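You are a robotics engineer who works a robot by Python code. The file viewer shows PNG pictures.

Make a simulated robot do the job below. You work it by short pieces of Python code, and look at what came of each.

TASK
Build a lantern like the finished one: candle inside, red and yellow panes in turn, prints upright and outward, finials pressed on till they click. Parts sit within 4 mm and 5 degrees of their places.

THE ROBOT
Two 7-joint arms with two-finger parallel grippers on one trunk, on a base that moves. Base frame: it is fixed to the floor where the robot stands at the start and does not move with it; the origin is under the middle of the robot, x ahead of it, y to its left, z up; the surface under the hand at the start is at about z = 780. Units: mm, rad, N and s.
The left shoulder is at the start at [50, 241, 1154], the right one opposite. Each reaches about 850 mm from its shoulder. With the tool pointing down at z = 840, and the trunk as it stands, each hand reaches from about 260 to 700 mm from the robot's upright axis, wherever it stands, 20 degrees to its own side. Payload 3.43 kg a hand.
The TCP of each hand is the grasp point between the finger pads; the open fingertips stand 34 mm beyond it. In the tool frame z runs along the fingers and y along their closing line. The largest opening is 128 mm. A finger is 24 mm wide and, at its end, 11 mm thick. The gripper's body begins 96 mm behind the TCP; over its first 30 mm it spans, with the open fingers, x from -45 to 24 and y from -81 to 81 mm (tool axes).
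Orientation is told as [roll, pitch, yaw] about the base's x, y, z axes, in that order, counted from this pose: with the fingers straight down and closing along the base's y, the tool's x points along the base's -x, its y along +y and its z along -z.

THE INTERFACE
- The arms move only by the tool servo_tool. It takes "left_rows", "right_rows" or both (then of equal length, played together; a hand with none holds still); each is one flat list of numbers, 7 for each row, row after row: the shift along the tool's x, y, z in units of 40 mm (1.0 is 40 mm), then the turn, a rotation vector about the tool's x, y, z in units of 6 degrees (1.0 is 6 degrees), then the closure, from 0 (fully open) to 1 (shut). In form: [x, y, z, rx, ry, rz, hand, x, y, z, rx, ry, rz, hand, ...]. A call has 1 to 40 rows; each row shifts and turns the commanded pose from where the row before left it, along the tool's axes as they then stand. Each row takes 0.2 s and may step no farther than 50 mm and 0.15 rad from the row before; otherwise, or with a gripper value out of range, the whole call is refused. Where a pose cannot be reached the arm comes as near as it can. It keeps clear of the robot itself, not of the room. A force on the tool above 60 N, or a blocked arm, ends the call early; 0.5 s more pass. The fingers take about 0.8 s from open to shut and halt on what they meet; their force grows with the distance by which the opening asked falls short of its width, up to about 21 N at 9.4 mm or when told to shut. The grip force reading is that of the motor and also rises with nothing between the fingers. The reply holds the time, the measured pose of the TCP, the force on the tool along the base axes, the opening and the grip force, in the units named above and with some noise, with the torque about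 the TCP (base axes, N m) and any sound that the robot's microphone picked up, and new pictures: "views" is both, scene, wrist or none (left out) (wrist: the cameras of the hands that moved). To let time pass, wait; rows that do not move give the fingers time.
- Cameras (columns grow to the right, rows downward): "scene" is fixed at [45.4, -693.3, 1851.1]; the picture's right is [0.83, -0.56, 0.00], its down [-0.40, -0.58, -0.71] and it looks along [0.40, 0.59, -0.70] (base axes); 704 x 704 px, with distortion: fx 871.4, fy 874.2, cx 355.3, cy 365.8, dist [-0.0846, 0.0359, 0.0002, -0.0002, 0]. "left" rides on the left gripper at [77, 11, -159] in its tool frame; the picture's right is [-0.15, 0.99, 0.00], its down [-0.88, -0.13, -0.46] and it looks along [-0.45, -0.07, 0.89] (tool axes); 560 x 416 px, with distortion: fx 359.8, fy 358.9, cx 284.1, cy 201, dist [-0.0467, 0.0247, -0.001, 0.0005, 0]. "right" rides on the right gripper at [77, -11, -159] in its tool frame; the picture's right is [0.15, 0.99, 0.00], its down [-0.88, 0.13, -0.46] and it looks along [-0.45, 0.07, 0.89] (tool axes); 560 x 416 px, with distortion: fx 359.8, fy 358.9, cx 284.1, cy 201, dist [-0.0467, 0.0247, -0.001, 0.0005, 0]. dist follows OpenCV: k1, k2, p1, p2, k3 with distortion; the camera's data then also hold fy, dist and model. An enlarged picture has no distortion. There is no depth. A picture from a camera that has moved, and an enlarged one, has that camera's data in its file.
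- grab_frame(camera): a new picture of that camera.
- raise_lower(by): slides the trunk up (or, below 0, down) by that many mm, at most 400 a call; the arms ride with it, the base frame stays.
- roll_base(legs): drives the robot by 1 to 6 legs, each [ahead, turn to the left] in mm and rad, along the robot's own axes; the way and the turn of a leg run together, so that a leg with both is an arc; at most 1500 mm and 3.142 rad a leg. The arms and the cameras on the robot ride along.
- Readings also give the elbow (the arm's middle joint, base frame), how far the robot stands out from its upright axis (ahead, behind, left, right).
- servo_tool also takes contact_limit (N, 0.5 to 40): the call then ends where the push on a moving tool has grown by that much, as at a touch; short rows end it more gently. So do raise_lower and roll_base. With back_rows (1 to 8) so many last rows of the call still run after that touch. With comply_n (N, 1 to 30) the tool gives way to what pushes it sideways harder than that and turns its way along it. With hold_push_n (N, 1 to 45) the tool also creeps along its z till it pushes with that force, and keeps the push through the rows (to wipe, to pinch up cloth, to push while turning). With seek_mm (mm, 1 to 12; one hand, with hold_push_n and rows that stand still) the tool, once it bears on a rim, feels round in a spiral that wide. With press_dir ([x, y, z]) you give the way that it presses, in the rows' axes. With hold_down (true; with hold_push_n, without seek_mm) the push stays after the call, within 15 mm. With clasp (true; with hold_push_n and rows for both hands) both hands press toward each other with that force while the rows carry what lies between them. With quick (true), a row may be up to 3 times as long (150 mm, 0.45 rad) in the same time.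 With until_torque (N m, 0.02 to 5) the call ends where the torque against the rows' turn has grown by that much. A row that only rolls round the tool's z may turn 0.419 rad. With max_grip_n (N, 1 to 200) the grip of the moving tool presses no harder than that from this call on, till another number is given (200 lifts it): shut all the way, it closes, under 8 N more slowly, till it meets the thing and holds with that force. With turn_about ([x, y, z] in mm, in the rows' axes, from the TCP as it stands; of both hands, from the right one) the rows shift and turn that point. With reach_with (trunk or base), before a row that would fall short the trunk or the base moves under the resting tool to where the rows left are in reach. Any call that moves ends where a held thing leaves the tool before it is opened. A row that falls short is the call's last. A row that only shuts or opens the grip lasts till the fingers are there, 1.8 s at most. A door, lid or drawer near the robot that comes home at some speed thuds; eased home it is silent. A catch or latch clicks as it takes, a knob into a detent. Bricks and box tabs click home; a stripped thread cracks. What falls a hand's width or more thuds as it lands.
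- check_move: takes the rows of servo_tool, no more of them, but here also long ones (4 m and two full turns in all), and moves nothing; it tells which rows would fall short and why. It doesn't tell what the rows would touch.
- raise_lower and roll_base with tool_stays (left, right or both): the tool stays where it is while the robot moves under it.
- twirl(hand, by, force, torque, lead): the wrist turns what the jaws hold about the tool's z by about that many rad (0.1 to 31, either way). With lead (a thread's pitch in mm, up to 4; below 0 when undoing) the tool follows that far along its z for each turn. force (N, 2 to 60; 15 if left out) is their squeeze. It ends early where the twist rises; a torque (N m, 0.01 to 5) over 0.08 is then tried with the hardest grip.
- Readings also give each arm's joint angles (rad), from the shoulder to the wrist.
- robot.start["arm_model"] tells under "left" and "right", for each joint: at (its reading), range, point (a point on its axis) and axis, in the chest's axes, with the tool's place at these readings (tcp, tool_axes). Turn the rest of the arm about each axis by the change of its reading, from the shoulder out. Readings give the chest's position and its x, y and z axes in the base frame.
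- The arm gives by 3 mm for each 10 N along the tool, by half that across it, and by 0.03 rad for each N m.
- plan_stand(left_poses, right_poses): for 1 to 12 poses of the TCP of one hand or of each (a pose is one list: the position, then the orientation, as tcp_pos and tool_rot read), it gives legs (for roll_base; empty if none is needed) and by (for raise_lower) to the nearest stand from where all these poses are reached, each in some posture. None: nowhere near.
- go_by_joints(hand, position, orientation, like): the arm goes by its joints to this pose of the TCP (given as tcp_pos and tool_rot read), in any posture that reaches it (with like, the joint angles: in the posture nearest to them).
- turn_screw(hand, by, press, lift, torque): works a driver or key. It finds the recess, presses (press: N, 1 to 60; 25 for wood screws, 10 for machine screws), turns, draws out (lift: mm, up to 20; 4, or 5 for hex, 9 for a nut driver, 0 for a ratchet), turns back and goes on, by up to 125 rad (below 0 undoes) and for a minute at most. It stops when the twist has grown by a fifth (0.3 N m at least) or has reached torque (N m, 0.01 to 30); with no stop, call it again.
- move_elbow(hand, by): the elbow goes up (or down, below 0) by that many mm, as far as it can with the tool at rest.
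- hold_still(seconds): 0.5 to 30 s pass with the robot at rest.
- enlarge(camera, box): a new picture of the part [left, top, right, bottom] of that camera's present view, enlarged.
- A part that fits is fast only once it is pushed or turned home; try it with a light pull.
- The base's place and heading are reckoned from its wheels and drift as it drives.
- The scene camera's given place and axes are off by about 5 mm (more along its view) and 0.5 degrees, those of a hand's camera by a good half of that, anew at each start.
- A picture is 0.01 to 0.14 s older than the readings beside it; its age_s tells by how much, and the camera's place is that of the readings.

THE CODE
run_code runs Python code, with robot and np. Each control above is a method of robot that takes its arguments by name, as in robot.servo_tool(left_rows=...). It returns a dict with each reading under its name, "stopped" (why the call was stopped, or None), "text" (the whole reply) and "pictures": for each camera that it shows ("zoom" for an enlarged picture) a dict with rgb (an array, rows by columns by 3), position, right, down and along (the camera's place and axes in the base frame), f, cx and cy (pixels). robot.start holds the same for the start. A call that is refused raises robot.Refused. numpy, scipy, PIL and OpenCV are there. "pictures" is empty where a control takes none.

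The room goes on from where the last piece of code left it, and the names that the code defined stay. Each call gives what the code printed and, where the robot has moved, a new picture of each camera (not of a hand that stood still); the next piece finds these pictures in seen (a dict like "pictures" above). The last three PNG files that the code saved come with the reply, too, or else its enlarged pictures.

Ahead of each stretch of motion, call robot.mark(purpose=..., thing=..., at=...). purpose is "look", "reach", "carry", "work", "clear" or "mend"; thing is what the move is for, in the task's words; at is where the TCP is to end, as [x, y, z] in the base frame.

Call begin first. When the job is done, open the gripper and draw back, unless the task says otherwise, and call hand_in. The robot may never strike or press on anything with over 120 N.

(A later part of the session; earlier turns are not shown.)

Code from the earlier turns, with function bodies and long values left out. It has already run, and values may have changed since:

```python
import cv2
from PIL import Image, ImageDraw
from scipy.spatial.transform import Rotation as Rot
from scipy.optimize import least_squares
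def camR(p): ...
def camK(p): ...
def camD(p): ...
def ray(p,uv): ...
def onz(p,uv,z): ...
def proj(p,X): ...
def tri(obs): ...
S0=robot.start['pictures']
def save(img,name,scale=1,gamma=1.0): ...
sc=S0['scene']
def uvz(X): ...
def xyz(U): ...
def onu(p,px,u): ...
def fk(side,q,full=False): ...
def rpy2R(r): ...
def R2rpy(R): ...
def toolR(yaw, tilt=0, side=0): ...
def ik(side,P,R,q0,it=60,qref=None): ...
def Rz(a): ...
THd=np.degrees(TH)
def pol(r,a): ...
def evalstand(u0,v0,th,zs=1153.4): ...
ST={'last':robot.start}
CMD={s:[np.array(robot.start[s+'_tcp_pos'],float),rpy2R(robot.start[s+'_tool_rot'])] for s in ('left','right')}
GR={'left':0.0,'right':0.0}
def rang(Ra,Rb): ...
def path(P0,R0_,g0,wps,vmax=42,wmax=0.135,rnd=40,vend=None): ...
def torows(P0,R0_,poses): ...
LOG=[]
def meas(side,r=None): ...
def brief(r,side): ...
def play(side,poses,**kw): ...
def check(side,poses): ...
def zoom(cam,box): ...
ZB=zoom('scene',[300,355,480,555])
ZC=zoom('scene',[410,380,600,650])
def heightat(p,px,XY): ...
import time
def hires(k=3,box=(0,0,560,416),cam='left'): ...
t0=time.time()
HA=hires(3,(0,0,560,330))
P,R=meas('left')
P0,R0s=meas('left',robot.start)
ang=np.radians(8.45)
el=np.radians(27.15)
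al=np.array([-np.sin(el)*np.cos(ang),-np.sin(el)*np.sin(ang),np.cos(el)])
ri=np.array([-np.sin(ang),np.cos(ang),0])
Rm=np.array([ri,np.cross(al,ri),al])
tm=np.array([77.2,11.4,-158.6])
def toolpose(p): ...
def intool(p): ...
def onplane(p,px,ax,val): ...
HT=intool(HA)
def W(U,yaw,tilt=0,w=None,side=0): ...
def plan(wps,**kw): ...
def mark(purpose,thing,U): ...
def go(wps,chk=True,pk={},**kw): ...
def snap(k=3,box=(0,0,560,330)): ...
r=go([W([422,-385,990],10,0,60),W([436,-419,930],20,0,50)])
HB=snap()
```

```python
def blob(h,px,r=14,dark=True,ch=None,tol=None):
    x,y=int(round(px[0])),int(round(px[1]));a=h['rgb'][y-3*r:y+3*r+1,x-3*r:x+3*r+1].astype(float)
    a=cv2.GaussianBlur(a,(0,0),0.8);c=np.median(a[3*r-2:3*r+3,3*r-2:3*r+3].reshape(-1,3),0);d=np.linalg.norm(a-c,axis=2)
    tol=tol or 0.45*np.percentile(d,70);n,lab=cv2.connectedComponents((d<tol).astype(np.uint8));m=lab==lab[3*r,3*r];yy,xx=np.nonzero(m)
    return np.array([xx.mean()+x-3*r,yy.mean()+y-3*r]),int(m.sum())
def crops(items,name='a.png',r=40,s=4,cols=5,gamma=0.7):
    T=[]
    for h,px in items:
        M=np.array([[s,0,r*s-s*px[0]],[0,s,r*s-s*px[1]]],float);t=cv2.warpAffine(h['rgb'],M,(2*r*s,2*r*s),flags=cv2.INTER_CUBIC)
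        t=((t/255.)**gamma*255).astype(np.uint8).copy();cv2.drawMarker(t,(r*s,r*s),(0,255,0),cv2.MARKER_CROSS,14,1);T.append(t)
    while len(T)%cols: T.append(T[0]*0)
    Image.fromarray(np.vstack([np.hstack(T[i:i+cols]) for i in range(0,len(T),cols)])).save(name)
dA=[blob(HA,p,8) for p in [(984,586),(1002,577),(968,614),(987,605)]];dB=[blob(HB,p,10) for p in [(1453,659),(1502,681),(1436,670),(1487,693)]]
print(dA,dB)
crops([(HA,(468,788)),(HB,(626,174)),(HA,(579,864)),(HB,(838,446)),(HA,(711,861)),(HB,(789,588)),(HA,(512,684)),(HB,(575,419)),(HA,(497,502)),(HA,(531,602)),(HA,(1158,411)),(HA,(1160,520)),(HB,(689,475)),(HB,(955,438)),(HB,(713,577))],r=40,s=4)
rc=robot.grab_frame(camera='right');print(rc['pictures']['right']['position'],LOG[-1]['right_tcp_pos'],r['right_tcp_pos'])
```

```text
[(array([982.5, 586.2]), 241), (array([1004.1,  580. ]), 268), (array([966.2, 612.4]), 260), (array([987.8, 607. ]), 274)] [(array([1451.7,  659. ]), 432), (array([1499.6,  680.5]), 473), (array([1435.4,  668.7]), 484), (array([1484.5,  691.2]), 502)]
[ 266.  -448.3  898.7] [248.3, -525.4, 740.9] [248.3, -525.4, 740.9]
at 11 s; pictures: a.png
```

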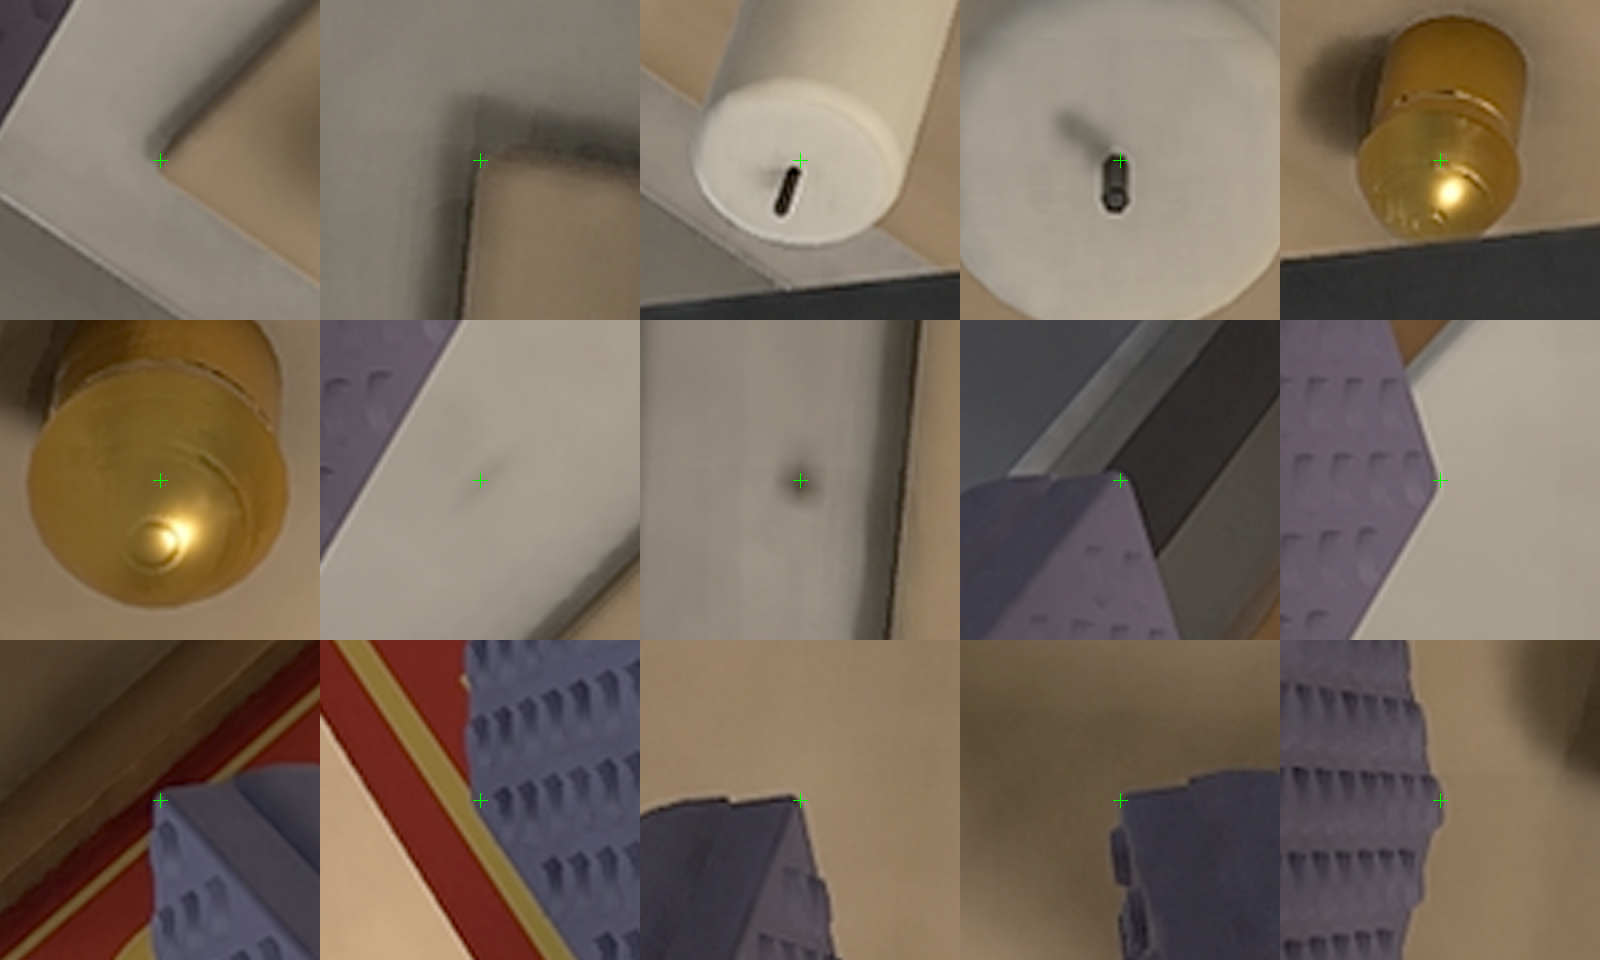

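```python
VIEW={'A':HA,'B':HB}
HA['meas']=(np.array([397.6,-80.8,1037.2]),rpy2R([-0.001,0.0,-0.361]));HA['w']=128
OBS={'bcR':{'A':(467.5,789),'B':(625.5,172)},'wick':{'A':(574.2,876.3),'B':(837,455.8)},'ctop':{'A':(577.8,865.5),'B':(837,446.5)},'finBtop':{'A':(710,877.5),'B':(787.2,604)},
 'y1':{'A':dA[0][0],'B':dB[0][0]},'y2':{'A':dA[1][0],'B':dB[1][0]},'y3':{'A':dA[2][0],'B':dB[2][0]},'y4':{'A':dA[3][0],'B':dB[3][0]}}
FING=[((498.5,500),1,-64),((531.5,603),-1,-64),((1157.5,409.5),1,64),((1158,520),-1,64),((688.5,474),1,-25.5),((955,436.5),1,25.5)]
CAL={'dt':np.zeros(3),'dr':np.zeros(3)}
def camfrom(h,P,R,dt,dr):
    q={k:h[k] for k in ('f','cx','cy')};q['rgb']=h.get('rgb');q['position']=P+R@(tm+dt)
    q['right'],q['down'],q['along']=Rm@Rot.from_rotvec(dr).as_matrix().T@R.T;return q
def pj(q,X):
    Xc=(np.array(X,float)-q['position'])@np.array([q['right'],q['down'],q['along']]).T
    return Xc[...,:2]/Xc[...,2:]*q['f']+[q['cx'],q['cy']]
def basepose(h,src):
    P,R=toolpose(h)
    if src==0: return P,R
    Pm,Rm_=h['meas'];return P+(Pm-P)*src,Rot.from_rotvec(Rot.from_matrix(Rm_@R.T).as_rotvec()*src).as_matrix()@R
def BA(src=0,sp=0.6,sr=0.08,zpri={},verbose=True):
    vs=list(VIEW);ks=list(OBS);base={v:basepose(VIEW[v],src) for v in vs}
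    X0=[tri([(VIEW[v],px) for v,px in OBS[k].items()])[0] for k in ks]
    x0=np.r_[np.zeros(6),11.3,33.5,np.zeros(6*len(vs)),np.ravel(X0)]
    def un(x):
        d=x[8:8+6*len(vs)].reshape(-1,6)
        return {v:camfrom(VIEW[v],base[v][0]+d[i,:3],Rot.from_rotvec(np.radians(d[i,3:])).as_matrix()@base[v][1],x[:3],np.radians(x[3:6])) for i,v in enumerate(vs)},d,x[8+6*len(vs):].reshape(-1,3)
    def res(x):
        C,d,X=un(x);r=[x[:3]/2.5,x[3:6]/0.3,[(x[6]-11.5)/1,(x[7]-33.7)/0.7],(d/[sp,sp,sp,sr,sr,sr]).ravel()]
        ct=camfrom(HA,np.zeros(3),np.eye(3),x[:3],np.radians(x[3:6]))
        for px,sx,y in FING: r.append((pj(ct,[sx*x[6],y,x[7]])-px)/2)
        for k,Xk in zip(ks,X):
            for v,px in OBS[k].items(): r.append((pj(C[v],Xk)-px)/0.8)
        return np.concatenate(r)
    s=least_squares(res,x0,loss='soft_l1',f_scale=2);C,d,X=un(s.x);sd=np.sqrt(np.diag(np.linalg.inv(s.jac.T@s.jac)))
    print('src',src,'cost %.1f'%s.cost,'dt',np.round(s.x[:3],2).tolist(),'dr',np.round(s.x[3:6],2).tolist(),'sd',np.round(sd[:6],2).tolist(),'finger',np.round(s.x[6:8],2).tolist())
    if verbose:
        for v,dd in zip(vs,d): print('  view',v,np.round(dd,2).tolist())
        for k,Xk in zip(ks,X): print('  ',k,uvz(Xk),[float(np.round(np.linalg.norm(pj(C[v],Xk)-px),1)) for v,px in OBS[k].items()])
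    return {'dt':s.x[:3],'dr':np.radians(s.x[3:6]),'C':C,'X':dict(zip(ks,X))}
b1=BA(1);b0=BA(0)
```

```text
src 1 cost 4.4 dt [-0.2, 2.64, 0.95] dr [-0.08, 0.11, -0.25] sd [0.72, 0.74, 0.89, 0.19, 0.2, 0.14] finger [11.45, 33.63]
  view A [0.24, 0.17, -0.13, 0.02, 0.01, 0.01]
  view B [-0.24, -0.17, 0.13, -0.0, -0.02, 0.01]
   bcR [ 397.9 -484.5  782.4] [0.2, 0.1]
   wick [ 435.9 -417.7  867. ] [0.3, 0.2]
   ctop [ 436.  -417.8  860.5] [0.4, 0.2]
   finBtop [ 502.3 -419.4  813.6] [1.2, 0.7]
   y1 [ 476.5 -224.3  819.6] [0.0, 0.0]
   y2 [ 476.4 -214.3  828.5] [0.1, 0.1]
   y3 [ 476.6 -234.3  828.5] [0.1, 0.1]
   y4 [ 476.5 -224.3  837.5] [0.0, 0.0]
src 0 cost 4.0 dt [-0.54, 3.44, 0.98] dr [0.1, 0.18, -0.14] sd [0.73, 0.74, 0.89, 0.19, 0.21, 0.13] finger [11.44, 33.62]
  view A [0.05, 0.01, 0.02, 0.01, 0.02, -0.05]
  view B [-0.05, -0.01, -0.02, -0.02, -0.02, 0.05]
   bcR [ 397.4 -486.9  779.4] [0.2, 0.1]
   wick [ 436.  -419.1  864.6] [0.1, 0.1]
   ctop [ 436.  -419.2  858.1] [0.2, 0.1]
   finBtop [ 502.7 -421.1  810.6] [0.8, 0.5]
   y1 [ 476.6 -225.   816.8] [0.2, 0.1]
   y2 [ 476.6 -215.   825.8] [0.2, 0.1]
   y3 [ 476.7 -235.   825.8] [0.2, 0.1]
   y4 [ 476.7 -225.   834.8] [0.1, 0.0]
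at 11 s; pictures: none, as the robot has not moved
```

```python
CAL.update(dt=(b0['dt']+b1['dt'])/2,dr=(b0['dr']+b1['dr'])/2)
mark('reach','candle',[435,-418.5,858])
pp=plan([W([434.8,-418.5,858],20,0,38)],vmax=30)
pp+=[(pp[-1][0],pp[-1][1],1.0)]
r=play('left',pp)
HC=snap(3,(100,60,460,330));save(HC['rgb'],'a.png',1,0.8)
```

```text
t=13.4 stop: None | uvz [ 434.7 -418.5  857.9] err [-0.1  0.  -0.1] rot err deg [0.27, 0.1, 0.03] | F [-0.9, 0.1, 0.2] w 20.5 gf 21.2 | q [1.56, 0.17, -1.74, 1.42, -1.56, 1.4, -0.89] elbow [ 511.7 -133.2 1146.1] chest [94.2, -113.7, 1150.9]
    ["left joints allow a turn about the tool's z of: [2.094, -3.84]"]
tool by camera [ 435.9 -418.8  857.5]  minus reading [ 1.2 -0.3 -0.4] [-0.08, -0.06, 0.15]  minus cmd [ 1.1 -0.3 -0.5]
at 13 s; pictures: scene, left, a.png
```

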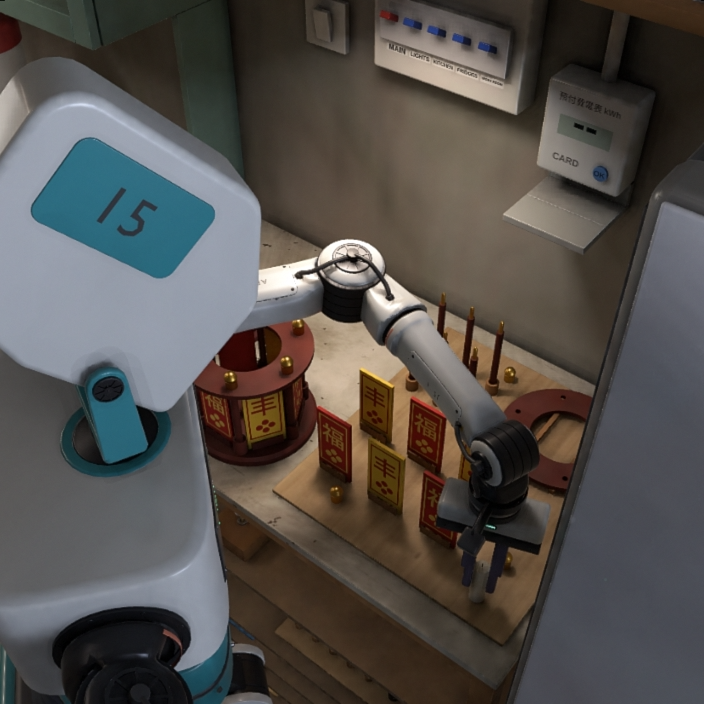

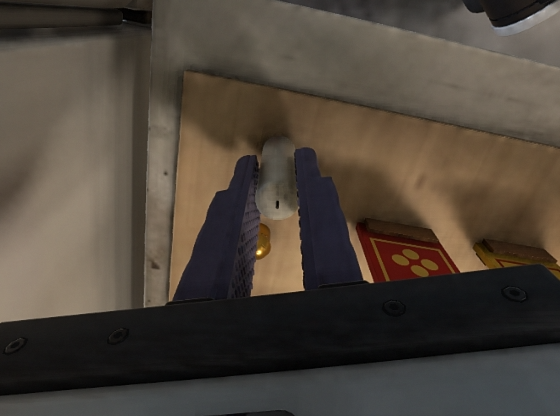

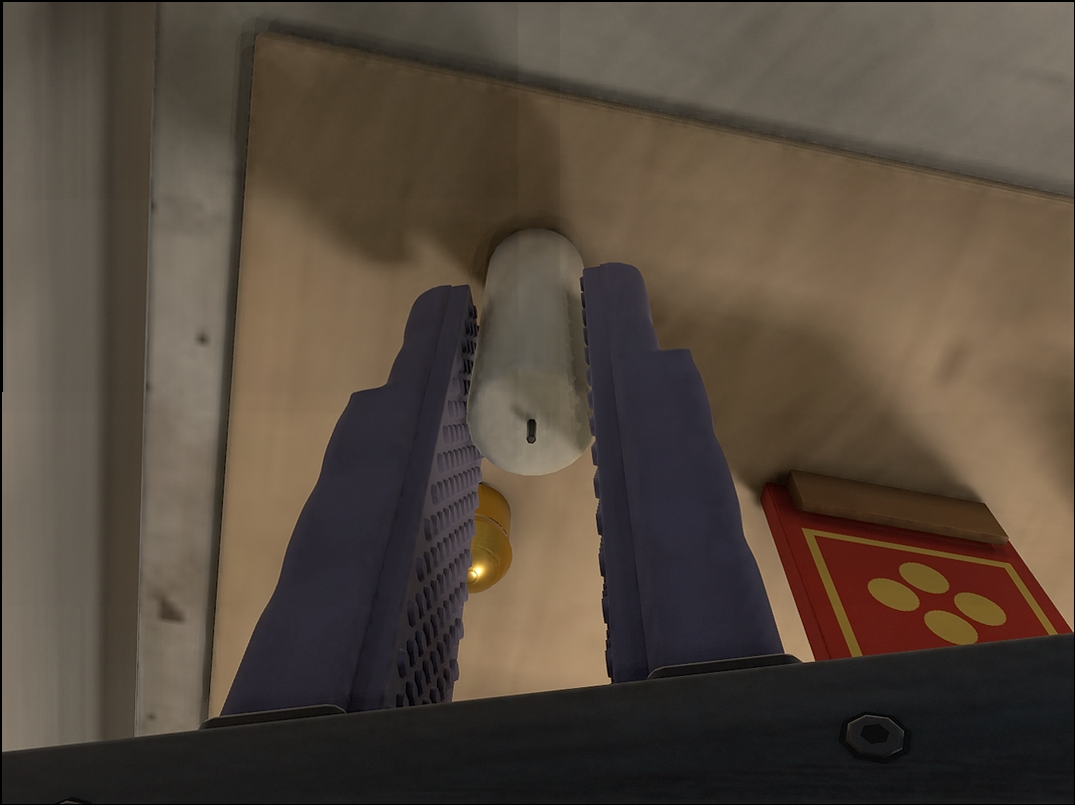

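```python
rc=robot.grab_frame(camera='right');print(rc['pictures']['right']['position'],np.round(rc['pictures']['right']['along'],4).tolist(),r['right_tcp_pos'],r['right_tool_rot'])
mark('carry','candle',[595,255,1000])
r=go([W([440,-415,990],20),W([625,-70,1045],32),W([625,130,1040],40),W([595,255,1000],45)],pk=dict(rnd=[45,90,60]))
HD=snap();save(HD['rgb'],'a.png',1,0.7)
rc=robot.grab_frame(camera='right');print(rc['pictures']['right']['position'],np.round(rc['pictures']['right']['along'],4).tolist(),r['right_tcp_pos'],r['right_tool_rot'])
```

```text
[ 266.  -448.4  898.7] [-0.0959, -0.4462, -0.8898] [248.2, -525.5, 740.9] [-0.001, 0.001, -1.93]
t=18.7 stop: None | uvz [594.5 256.2 998.9] err [-0.5  1.2 -1.1] rot err deg [-0.24, 0.0, -0.11] | F [0.5, 0.3, -0.3] w 20.5 gf 20.9 | q [1.52, 2.06, -1.29, 1.73, -1.5, 1.8, -2.04] elbow [ 312.7  330.3 1168.3] chest [93.5, -115.3, 1154.2]
    ["left joints allow a turn about the tool's z of: [0.873, -5.061]"]
tool by camera [594.1 253.6 998.9]  minus reading [-0.4 -2.5  0. ] [-0.07, 0.1, -0.02]  minus cmd [-0.9 -1.4 -1.1]
[ 266.1 -448.5  898.4] [-0.0966, -0.4461, -0.8897] [248.2, -525.6, 740.5] [-0.001, 0.0, -1.931]
at 19 s; pictures: scene, left, a.png
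```

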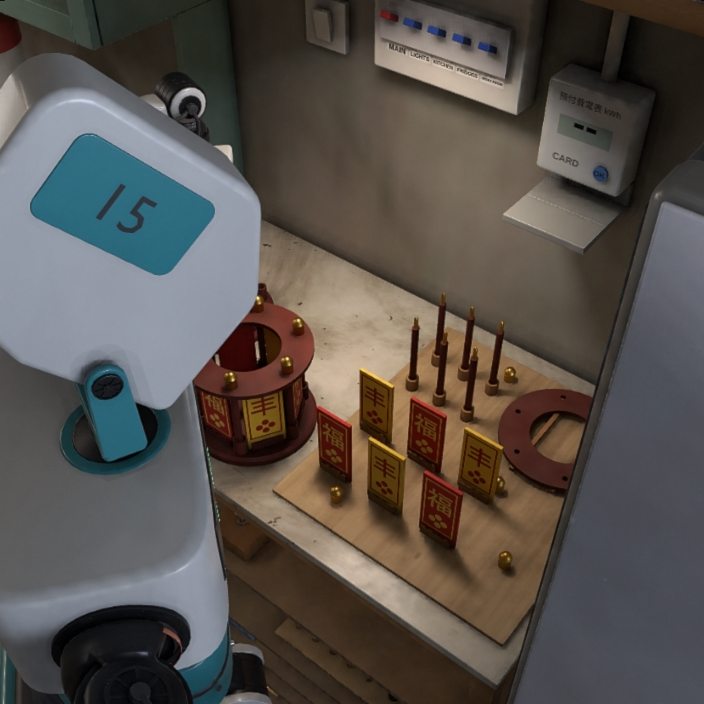

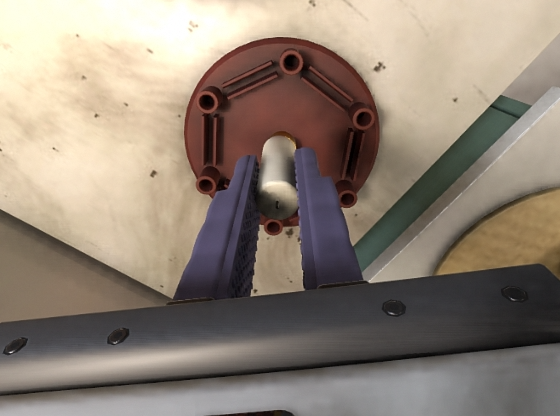

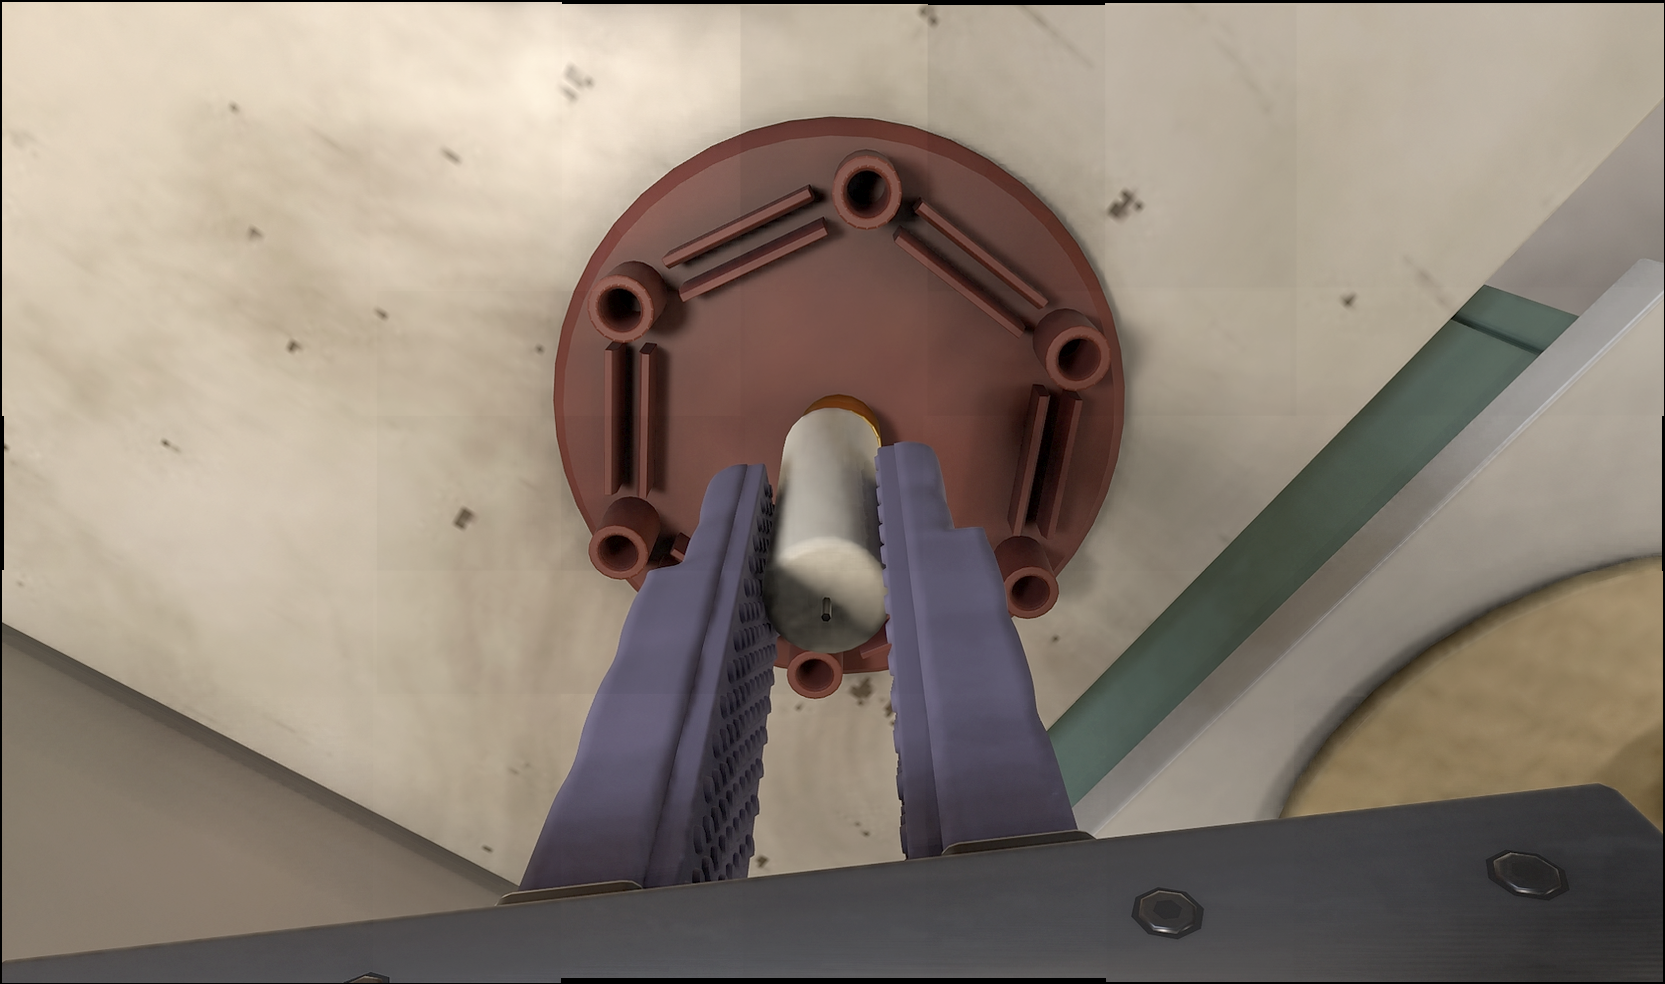

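```python
from scipy.ndimage import map_coordinates
SRC=0.0
def cam(h,src=None):
    P,R=basepose(h,SRC if src is None else src);return camfrom(h,P,R,CAL['dt'],CAL['dr'])
def ucam(c):
    q=dict(c)
    for k in ('position','right','down','along'): q[k]=uvz(c[k])
    return q
def prep(c):
    key=id(c['rgb'])
    if key not in PREP: PREP[key]=(c['rgb'],cv2.GaussianBlur(np.sqrt(c['rgb'].astype(np.float32)+4)*16,(0,0),0.8))
    return PREP[key][1]
PREP={}
def edges(c,p,n,k,pol=0):
    im=prep(c);s=np.arange(-k-1,k+1.01,0.5);t=np.c_[-n[:,1],n[:,0]];prof=0
    for o in (-1.5,0,1.5):
        Q=p[:,None]+t[:,None]*o+n[:,None]*s[None,:,None]
        prof=prof+np.stack([map_coordinates(im[...,j],[Q[...,1],Q[...,0]],order=1,mode='nearest') for j in range(3)],-1)/3
    g=(prof[:,2:]-prof[:,:-2]);ss=s[1:-1]
    m=np.linalg.norm(g,axis=2)
    if np.any(pol): m=m*((g.sum(2)*np.reshape(pol,(-1,1)))>=0)
    i=np.clip(np.argmax(m*np.exp(-0.5*(ss/(k*0.9))**2),1),1,len(ss)-2);a=np.arange(len(p))
    y0,y1,y2=m[a,i-1],m[a,i],m[a,i+1];den=y0-2*y1+y2;off=np.where(den<-1e-6,0.5*(y0-y2)/np.minimum(den,-1e-6),0).clip(-1,1)*0.5
    return ss[i]+off,y1
def efit(cams,model,x0,ks=(6,4,2.5,2),prior=None,mask=None,minm=4,verbose=False):
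    """model(x,cam)->(X,T[,pol]) 3D points and tangents"""
    x=np.array(x0,float)
    for k in ks:
        D=[]
        for c in cams:
            mo=model(x,c);X,T=mo[:2];p=pj(c,X);t=pj(c,X+0.1*T)-p;t/=np.linalg.norm(t,axis=1,keepdims=True);n=np.c_[t[:,1],-t[:,0]]
            d,m=edges(c,p,n,k,mo[2] if len(mo)>2 else 0);H,Wd=c['rgb'].shape[:2]
            ok=(m>minm)&(p[:,0]>5)&(p[:,1]>5)&(p[:,0]<Wd-5)&(p[:,1]<H-5)
            if mask is not None: ok&=mask(c,p)
            D.append((c,p+n*d[:,None],n,ok*np.minimum(m/15,1)))
        def res(x):
            r=[((pj(c,model(x,c)[0])-q)*n).sum(1)*w for c,q,n,w in D]
            if prior is not None: r.append(np.ravel(prior(x)))
            return np.concatenate(r)
        s=least_squares(res,x,loss='cauchy',f_scale=0.6);x=s.x
    rr=np.concatenate([np.abs(((pj(c,model(x,c)[0])-q)*n).sum(1))[w>0] for c,q,n,w in D])
    if verbose: print('   n',len(rr),'inl',int((rr<1).sum()),'med %.2f'%np.median(rr))
    return x,int((rr<1).sum())
def circ(C,r,n=48,a0=0,a1=360):
    a=np.radians(np.linspace(a0,a1,n,endpoint=False));return np.array(C)+r*np.c_[np.cos(a),np.sin(a),0*a],np.c_[-np.sin(a),np.cos(a),0*a]
def cat(*ms): return tuple(np.concatenate([m[i] for m in ms]) for i in range(len(ms[0])))
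def overlay(c,Xs,box=None,s=2,name='a.png',gamma=0.7,ret=False):
    p=pj(c,np.concatenate([np.reshape(X,(-1,3)) for X in Xs]))
    if box is None: box=(*(p.min(0)-40),*(p.max(0)+40))
    M=np.array([[s,0,-s*box[0]],[0,s,-s*box[1]]],float);t=cv2.warpAffine(c['rgb'],M,(int((box[2]-box[0])*s),int((box[3]-box[1])*s)),flags=cv2.INTER_CUBIC)
    t=((t/255.)**gamma*255).astype(np.uint8).copy()
    for q in (p-box[:2])*s: cv2.circle(t,(int(round(q[0]*8)),int(round(q[1]*8))),8,(0,255,0),-1,cv2.LINE_AA,3)
    if ret: return t
    Image.fromarray(t).save(name)
cD=ucam(cam(HD));SK={};Xs=[]
for a,px in {210:(867,194),270:(621,309),330:(619,551),30:(814,674),90:(1031,593),150:(1079,356)}.items():
    C=onz(cD,px,815)
    mo=lambda x,c:cat(circ([x[0],x[1],815],x[2]),circ([x[0],x[1],815],x[3]))
    x,n=efit([cD],mo,[C[0],C[1],10.6,7.2],ks=(4,3,2,2));SK[a]=x;print(a,np.round(x,2).tolist(),n);Xs.append(mo(x,0)[0])
Cn=np.mean([SK[a][:2] for a in SK],0);print('centre',Cn,[(round(np.hypot(*(SK[a][:2]-Cn)),2),round(np.degrees(np.arctan2(*(SK[a][:2]-Cn)[::-1]))%360-a,2)) for a in SK])
overlay(cD,Xs,s=2)
```

```text
210 [553.37, 234.36, 10.4, 7.42] 78
270 [628.58, 191.84, 10.2, 7.42] 88
330 [703.2, 235.72, 10.56, 7.3] 91
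30 [702.3, 322.1, 10.55, 7.29] 93
90 [627.03, 364.67, 10.54, 7.27] 87
150 [552.66, 320.77, 10.45, 7.31] 71
centre [627.9 278.2] [(np.float64(86.45), np.float64(0.51)), (np.float64(86.4), np.float64(0.48)), (np.float64(86.52), np.float64(0.56)), (np.float64(86.4), np.float64(0.5)), (np.float64(86.43), np.float64(0.55)), (np.float64(86.39), np.float64(0.51))]
at 19 s; pictures: a.png
```

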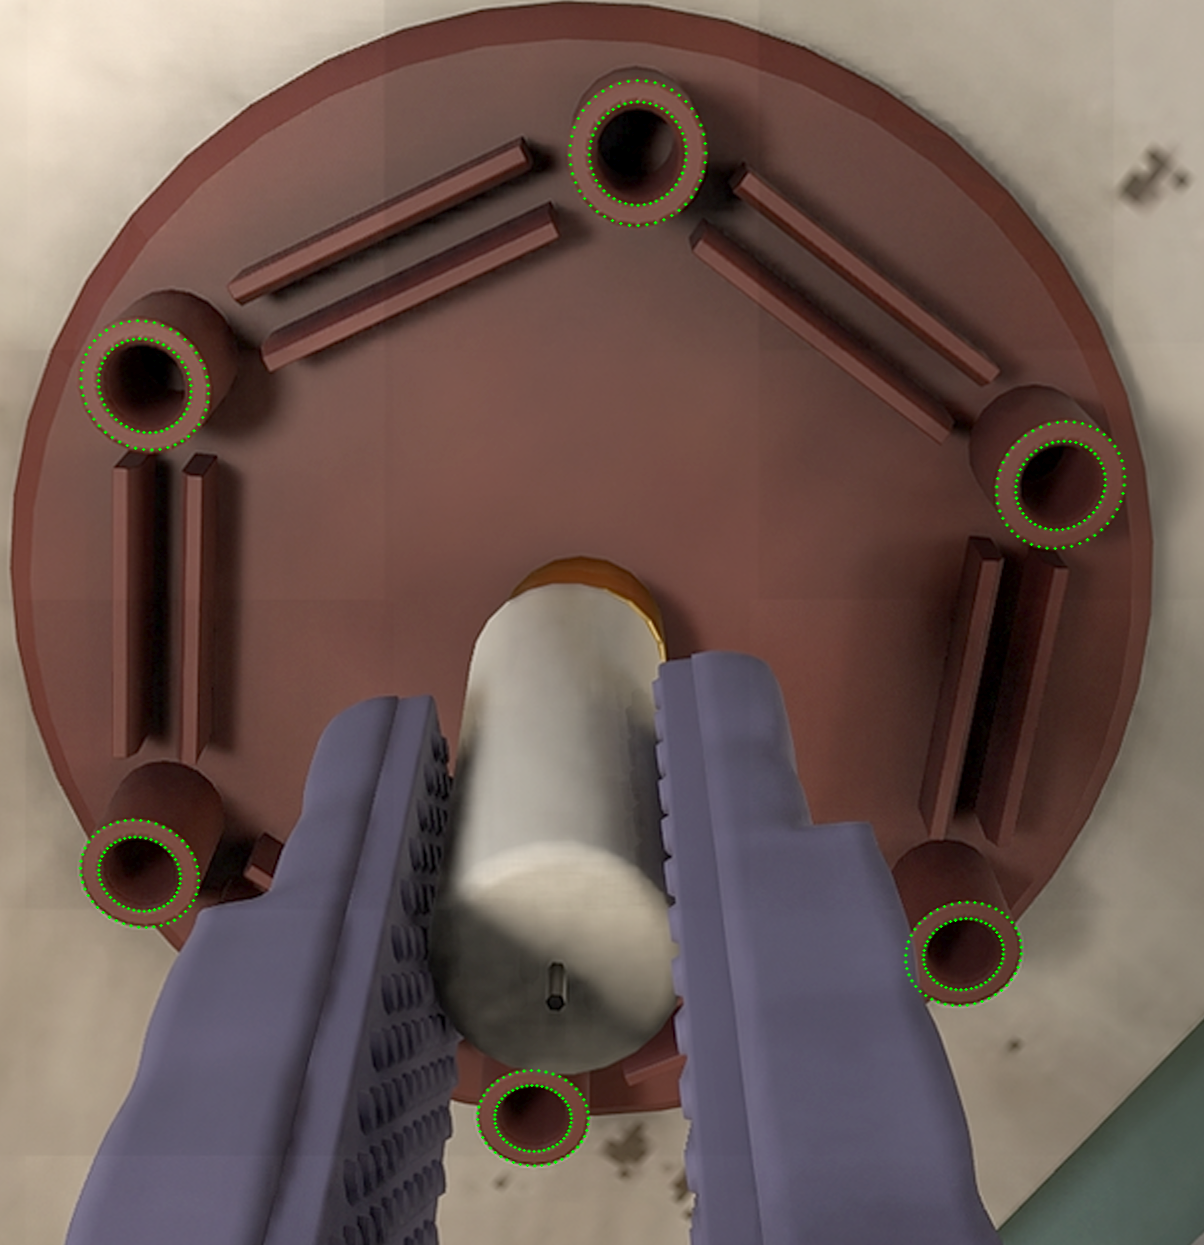

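```python
mark('carry','candle',[627.5,278.5,897])
r=go([W([622,274,940],45),W([627.5,278.5,897],45)],pk=dict(vmax=32))
HE=snap();save(HE['rgb'],'a.png',1,0.7)
```

```text
t=20.4 stop: None | uvz [626.3 279.8 896.3] err [-1.2  1.3 -0.7] rot err deg [0.24, -0.0, -0.22] | F [0.1, -0.1, -0.6] w 20.5 gf 21.0 | q [1.38, 2.0, -1.53, 1.58, -1.49, 1.44, -2.14] elbow [ 331.3  322.7 1170.8] chest [94.4, -113.5, 1149.3]
    ["left joints allow a turn about the tool's z of: [0.873, -5.061]"]
tool by camera [626.8 277.1 896. ]  minus reading [ 0.4 -2.7 -0.3] [-0.2, -0.02, 0.13]  minus cmd [-0.7 -1.4 -1. ]
at 20 s; pictures: scene, left, a.png
```

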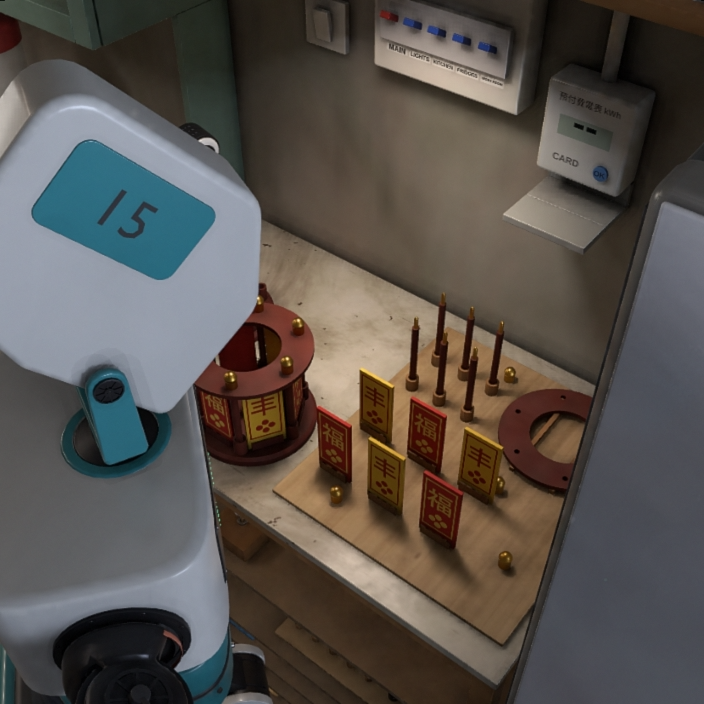

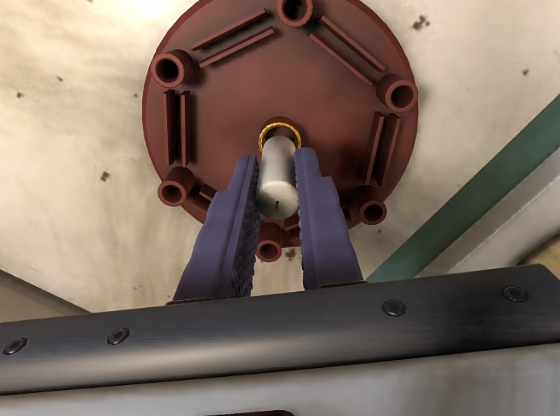

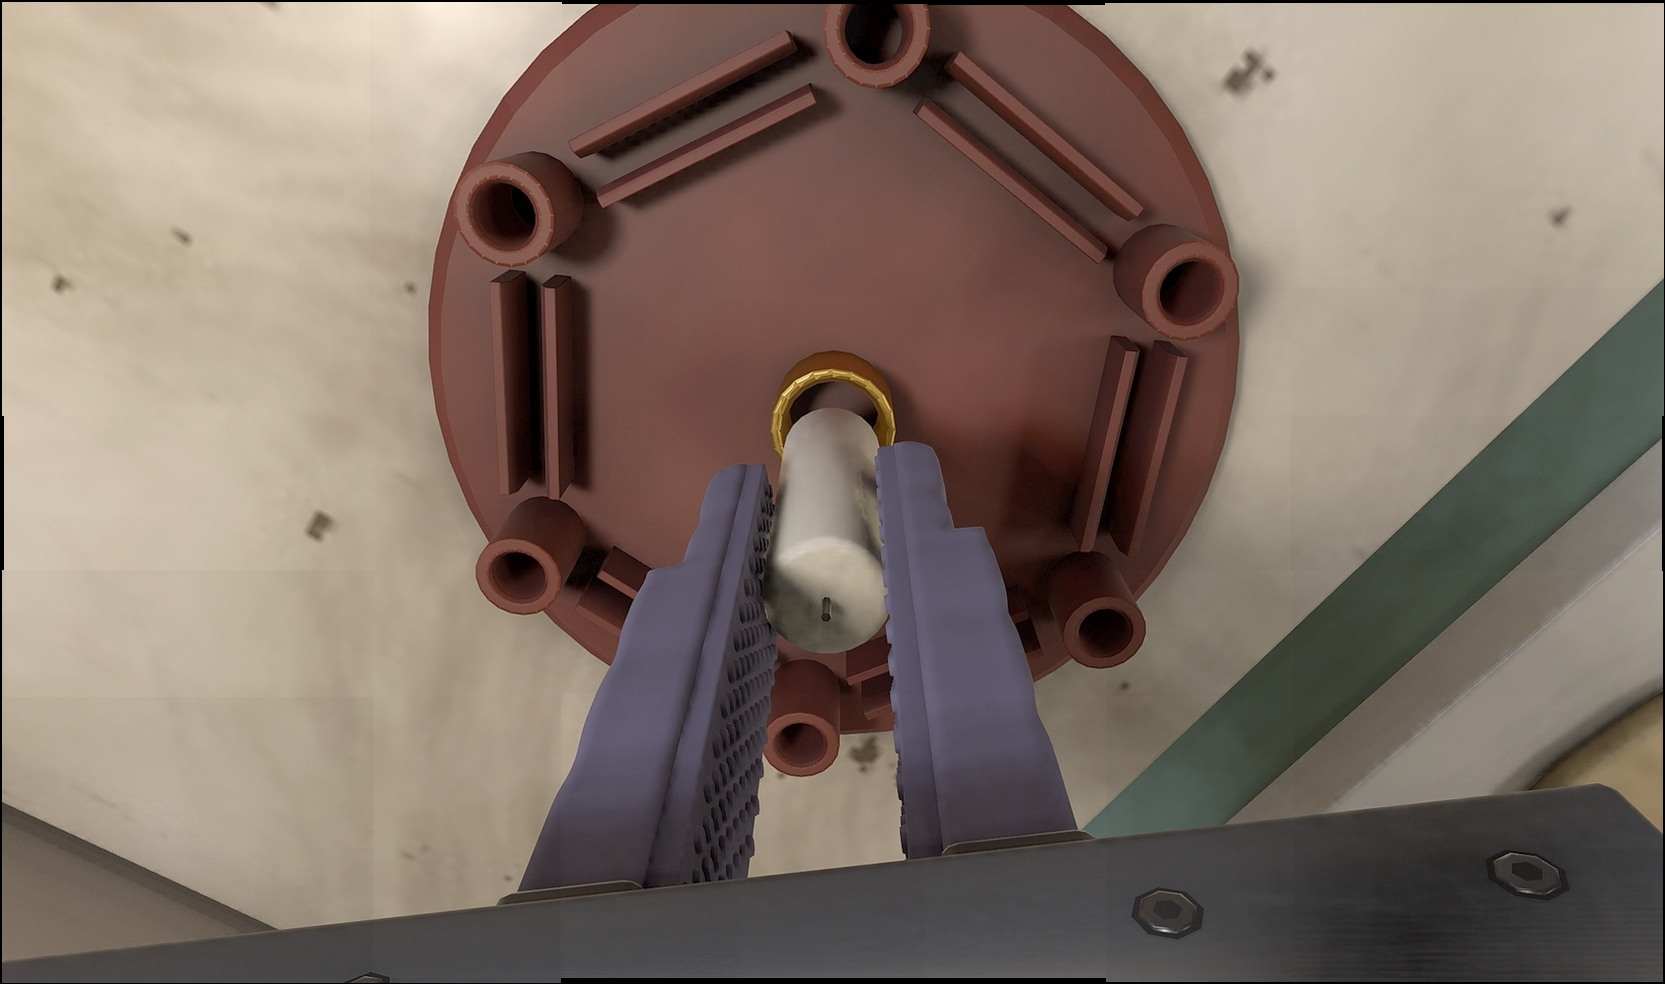

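```python
def sockpx(h,pxs):
    c=ucam(cam(h));out={}
    for a,px in pxs.items():
        C=onz(c,px,816)
        mo=lambda x,c:cat(circ([x[0],x[1],816],x[2]),circ([x[0],x[1],816],x[3]))
        x,n=efit([c],mo,[C[0],C[1],10.5,7.3],ks=(4,3,2,2),prior=lambda x:[(x[2]-10.5)*10,(x[3]-7.3)*10]);out[a]=pj(c,[x[0],x[1],816])
    return out
sD=sockpx(HD,{210:(867,194),270:(621,309),330:(619,551),30:(814,674),90:(1031,593),150:(1079,356)})
sE=sockpx(HE,{210:(877,33),270:(505,211),330:(519,575),30:(801,744),90:(1104,632),150:(1191,288)})
VIEW.update(D=HD,E=HE,C=HC)
for a in sD: OBS['s%d'%a]={'D':sD[a],'E':sE[a]}
def darkspot(h,px,r=12):
    x,y=int(round(px[0])),int(round(px[1]));g=h['rgb'][y-r:y+r+1,x-r:x+r+1].astype(float).sum(2);g=cv2.GaussianBlur(g,(0,0),1)
    w=np.maximum(np.percentile(g,70)-g,0);w=np.maximum(w-0.35*w.max(),0);yy,xx=np.mgrid[-r:r+1,-r:r+1];return np.array([x+(w*xx).sum()/w.sum(),y+(w*yy).sum()/w.sum()])
for k,a,b,r_ in [('t1',(463,518),(319,525),20),('t2',(381,314),(182,236),14),('t3',(1347,301),(1560,217),16),('t4',(1055,638),(1124,686),9),('t5',(539,349),(410,287),9)]:
    OBS[k]={'D':darkspot(HD,a,r_),'E':darkspot(HE,b,r_)}
OBS['bcR']['C']=(257,32)
OBS['t6']={'B':darkspot(HB,(575,419)),'C':darkspot(HC,(202,339))}
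for k,a,b in [('r1',(819,724),(924,578)),('r2',(835,723),(979,609)),('r3',(803,753),(893,594)),('r4',(820,751),(951,627))]:
    OBS[k]={'A':blob(HA,a,7)[0],'C':blob(HC,b,12)[0]}
b1=BA(1);b0=BA(0)
for b in (b1,b0):
    S=uvz(np.array([b['X']['s%d'%a] for a in sD]));print(S.mean(0),np.linalg.norm(S-S.mean(0),axis=1).mean())
```

```text
src 1 cost 7.9 dt [-0.31, 2.94, 0.99] dr [-0.01, 0.13, -0.23] sd [0.62, 0.65, 0.88, 0.16, 0.17, 0.13] finger [11.44, 33.62]
  view A [0.29, 0.04, 0.03, 0.01, 0.0, -0.01]
  view B [-0.4, -0.55, 0.33, -0.01, 0.0, -0.03]
  view D [-0.11, 0.13, 0.01, 0.02, 0.03, -0.08]
  view E [0.11, -0.13, -0.01, -0.02, -0.03, 0.08]
  view C [0.09, 0.49, -0.36, -0.01, -0.01, 0.06]
   bcR [ 397.5 -484.9  782.7] [0.1, 0.5, 0.4]
   wick [ 435.7 -418.1  867.2] [0.2, 0.1]
   ctop [ 435.7 -418.1  860.7] [0.3, 0.2]
   finBtop [ 502.  -419.8  813.7] [1.3, 0.8]
   y1 [ 476.5 -224.7  819.5] [0.0, 0.0]
   y2 [ 476.4 -214.8  828.4] [0.0, 0.0]
   y3 [ 476.5 -234.8  828.4] [0.0, 0.0]
   y4 [ 476.5 -224.8  837.4] [0.1, 0.1]
   s210 [553.3 236.7 824.1] [0.1, 0.1]
   s270 [625.8 195.5 826.3] [0.2, 0.1]
   s330 [699.  238.  824.4] [0.1, 0.1]
   s30 [698.2 322.1 824.5] [0.0, 0.0]
   s90 [624.8 363.1 825.4] [0.2, 0.1]
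   s150 [552.6 320.8 824.8] [0.2, 0.1]
   t1 [744.7 185.4 779.8] [0.2, 0.2]
   t2 [691.5 126.  779.9] [0.1, 0.1]
   t3 [484.  396.6 782.6] [0.3, 0.2]
   t4 [646.5 404.4 783.1] [0.0, 0.0]
   t5 [668.8 177.1 780.1] [0.1, 0.1]
   t6 [ 470.4 -492.6  780.4] [0.2, 0.1]
   r1 [ 477.3 -319.6  819.6] [0.2, 0.1]
   r2 [ 477.2 -309.6  828.5] [0.2, 0.1]
   r3 [ 477.4 -329.6  828.4] [0.2, 0.1]
   r4 [ 477.3 -319.7  837.4] [0.2, 0.1]
src 0 cost 6.6 dt [0.11, 3.4, 1.24] dr [0.09, -0.01, -0.16] sd [0.62, 0.66, 0.88, 0.17, 0.17, 0.13] finger [11.45, 33.6]
  view A [0.22, -0.06, 0.14, 0.02, -0.0, -0.08]
  view B [0.36, 0.35, 0.25, -0.0, -0.02, 0.05]
  view D [0.18, 0.08, 0.07, 0.01, -0.01, -0.0]
  view E [-0.18, -0.08, -0.07, -0.0, 0.0, 0.0]
  view C [-0.63, -0.28, -0.41, -0.02, 0.0, 0.03]
   bcR [ 398.  -486.   781.8] [0.1, 0.1, 0.1]
   wick [ 436.2 -418.9  866.1] [0.1, 0.1]
   ctop [ 436.2 -418.9  859.7] [0.0, 0.0]
   finBtop [ 502.8 -420.8  812.6] [1.2, 0.7]
   y1 [ 477.  -225.2  818.3] [0.2, 0.1]
   y2 [ 476.9 -215.2  827.2] [0.2, 0.1]
   y3 [ 477.  -235.3  827.3] [0.2, 0.1]
   y4 [ 477.  -225.2  836.2] [0.1, 0.1]
   s210 [553.6 234.  822.5] [0.1, 0.1]
   s270 [626.3 192.6 825. ] [0.1, 0.1]
   s330 [699.8 235.3 823.4] [0.0, 0.0]
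   s30 [699.2 319.8 823. ] [0.0, 0.0]
   s90 [625.5 361.3 823.2] [0.1, 0.0]
   s150 [552.9 318.5 822.9] [0.1, 0.1]
   t1 [745.2 182.4 779.7] [0.1, 0.1]
   t2 [692.1 122.9 779.5] [0.1, 0.1]
   t3 [483.8 395.1 779.3] [0.0, 0.0]
   t4 [647.7 403.2 779.8] [0.0, 0.0]
   t5 [669.4 174.1 779.5] [0.1, 0.0]
   t6 [ 470.5 -493.4  781. ] [0.1, 0.1]
   r1 [ 477.9 -320.2  818.6] [0.2, 0.1]
   r2 [ 477.7 -310.2  827.5] [0.2, 0.1]
   r3 [ 478.  -330.2  827.4] [0.2, 0.1]
   r4 [ 477.8 -320.2  836.4] [0.2, 0.1]
[625.6 279.4 824.9] 83.98931680512662
[626.2 276.9 823.3] 84.42762088844215
at 20 s; pictures: none, as the robot has not moved
```

```python
CAL.update(dt=b0['dt'],dr=b0['dr'])
cD=ucam(cam(HD));cE=ucam(cam(HE))
def dirv(a): return np.array([np.cos(np.radians(a)),np.sin(np.radians(a)),0.])
def sockmodel(x,c):  # u,v,z,ang,R,ro,ri
    return cat(*[circ(np.array(x[:3])+x[4]*dirv(a+x[3]),r,32) for a in range(30,360,60) for r in x[5:7]])
xs,n=efit([cD,cE],sockmodel,[626.2,276.9,823.3,0.5,84.4,10.3,7.1],verbose=True);print(np.round(xs,2).tolist())
BASE=xs.copy()
# cup rim: on the base's axis
mo=lambda x,c:circ([xs[0],xs[1],x[0]],x[1],40,135,315)
xc,n=efit([cE],mo,[812,14.5],ks=(8,5,3,2),verbose=True);print('cup outer rim z,r',xc)
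def seg(A,B,n=12):
    t=np.linspace(0.05,0.95,n)[:,None];A=np.array(A,float);B=np.array(B,float);return A+(B-A)*t,np.tile((B-A)/np.linalg.norm(B-A),(n,1))
print('rail tops',[np.round(Rz(-a-xs[3])@(uvz(tri([(cam(HD),p),(cam(HE),q)])[0])-[xs[0],xs[1],0]),1).tolist() for a,p,q in [(240,(664,261),(570,143)),(240,(669,268),(578,156)),(240,(679,293),(596,194)),(240,(683,301),(603,207)),(240,(809,189),(786,33)),(240,(813,197),(793,47)),(240,(822,226),(809,89)),(240,(826,234),(816,102))]])
# candle in the hand
ct=camfrom(HE,np.zeros(3),np.eye(3),CAL['dt'],CAL['dr'])
mo2=lambda x,c:circ([x[0],x[1],x[2]],11,40,100,260)
print('wick foot on y=0',onplane(ct,(826.5,601),1,0),'by z',onplane(ct,(826.5,601),2,-2.2))
P,R=toolpose(HC);print('candle top in tool at grasp',R.T@(b0['X']['ctop']-P))
overlay(cE,[sockmodel(xs,0)[0],mo(xc,0)[0]],box=(420,0,1260,800),s=1.5)
```

```text
n 739 inl 545 med 0.49
[625.37, 276.2, 826.15, 0.51, 83.67, 10.18, 7.0]
   n 40 inl 30 med 0.48
cup outer rim z,r [817.2  14.4]
rail tops [[78.7, 25.1, 813.8], [75.9, 25.4, 811.3], [67.7, 26.1, 810.5], [64.7, 26.5, 808.7], [78.9, -24.9, 804.2], [76.0, -25.0, 801.9], [67.5, -24.7, 808.4], [64.7, -24.9, 807.7]]
wick foot on y=0 [-0.3  0.  -4.7] by z [-1.6 -0.2 -2.2]
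candle top in tool at grasp [-0.3 -0.3 -2.2]
at 20 s; pictures: a.png
```

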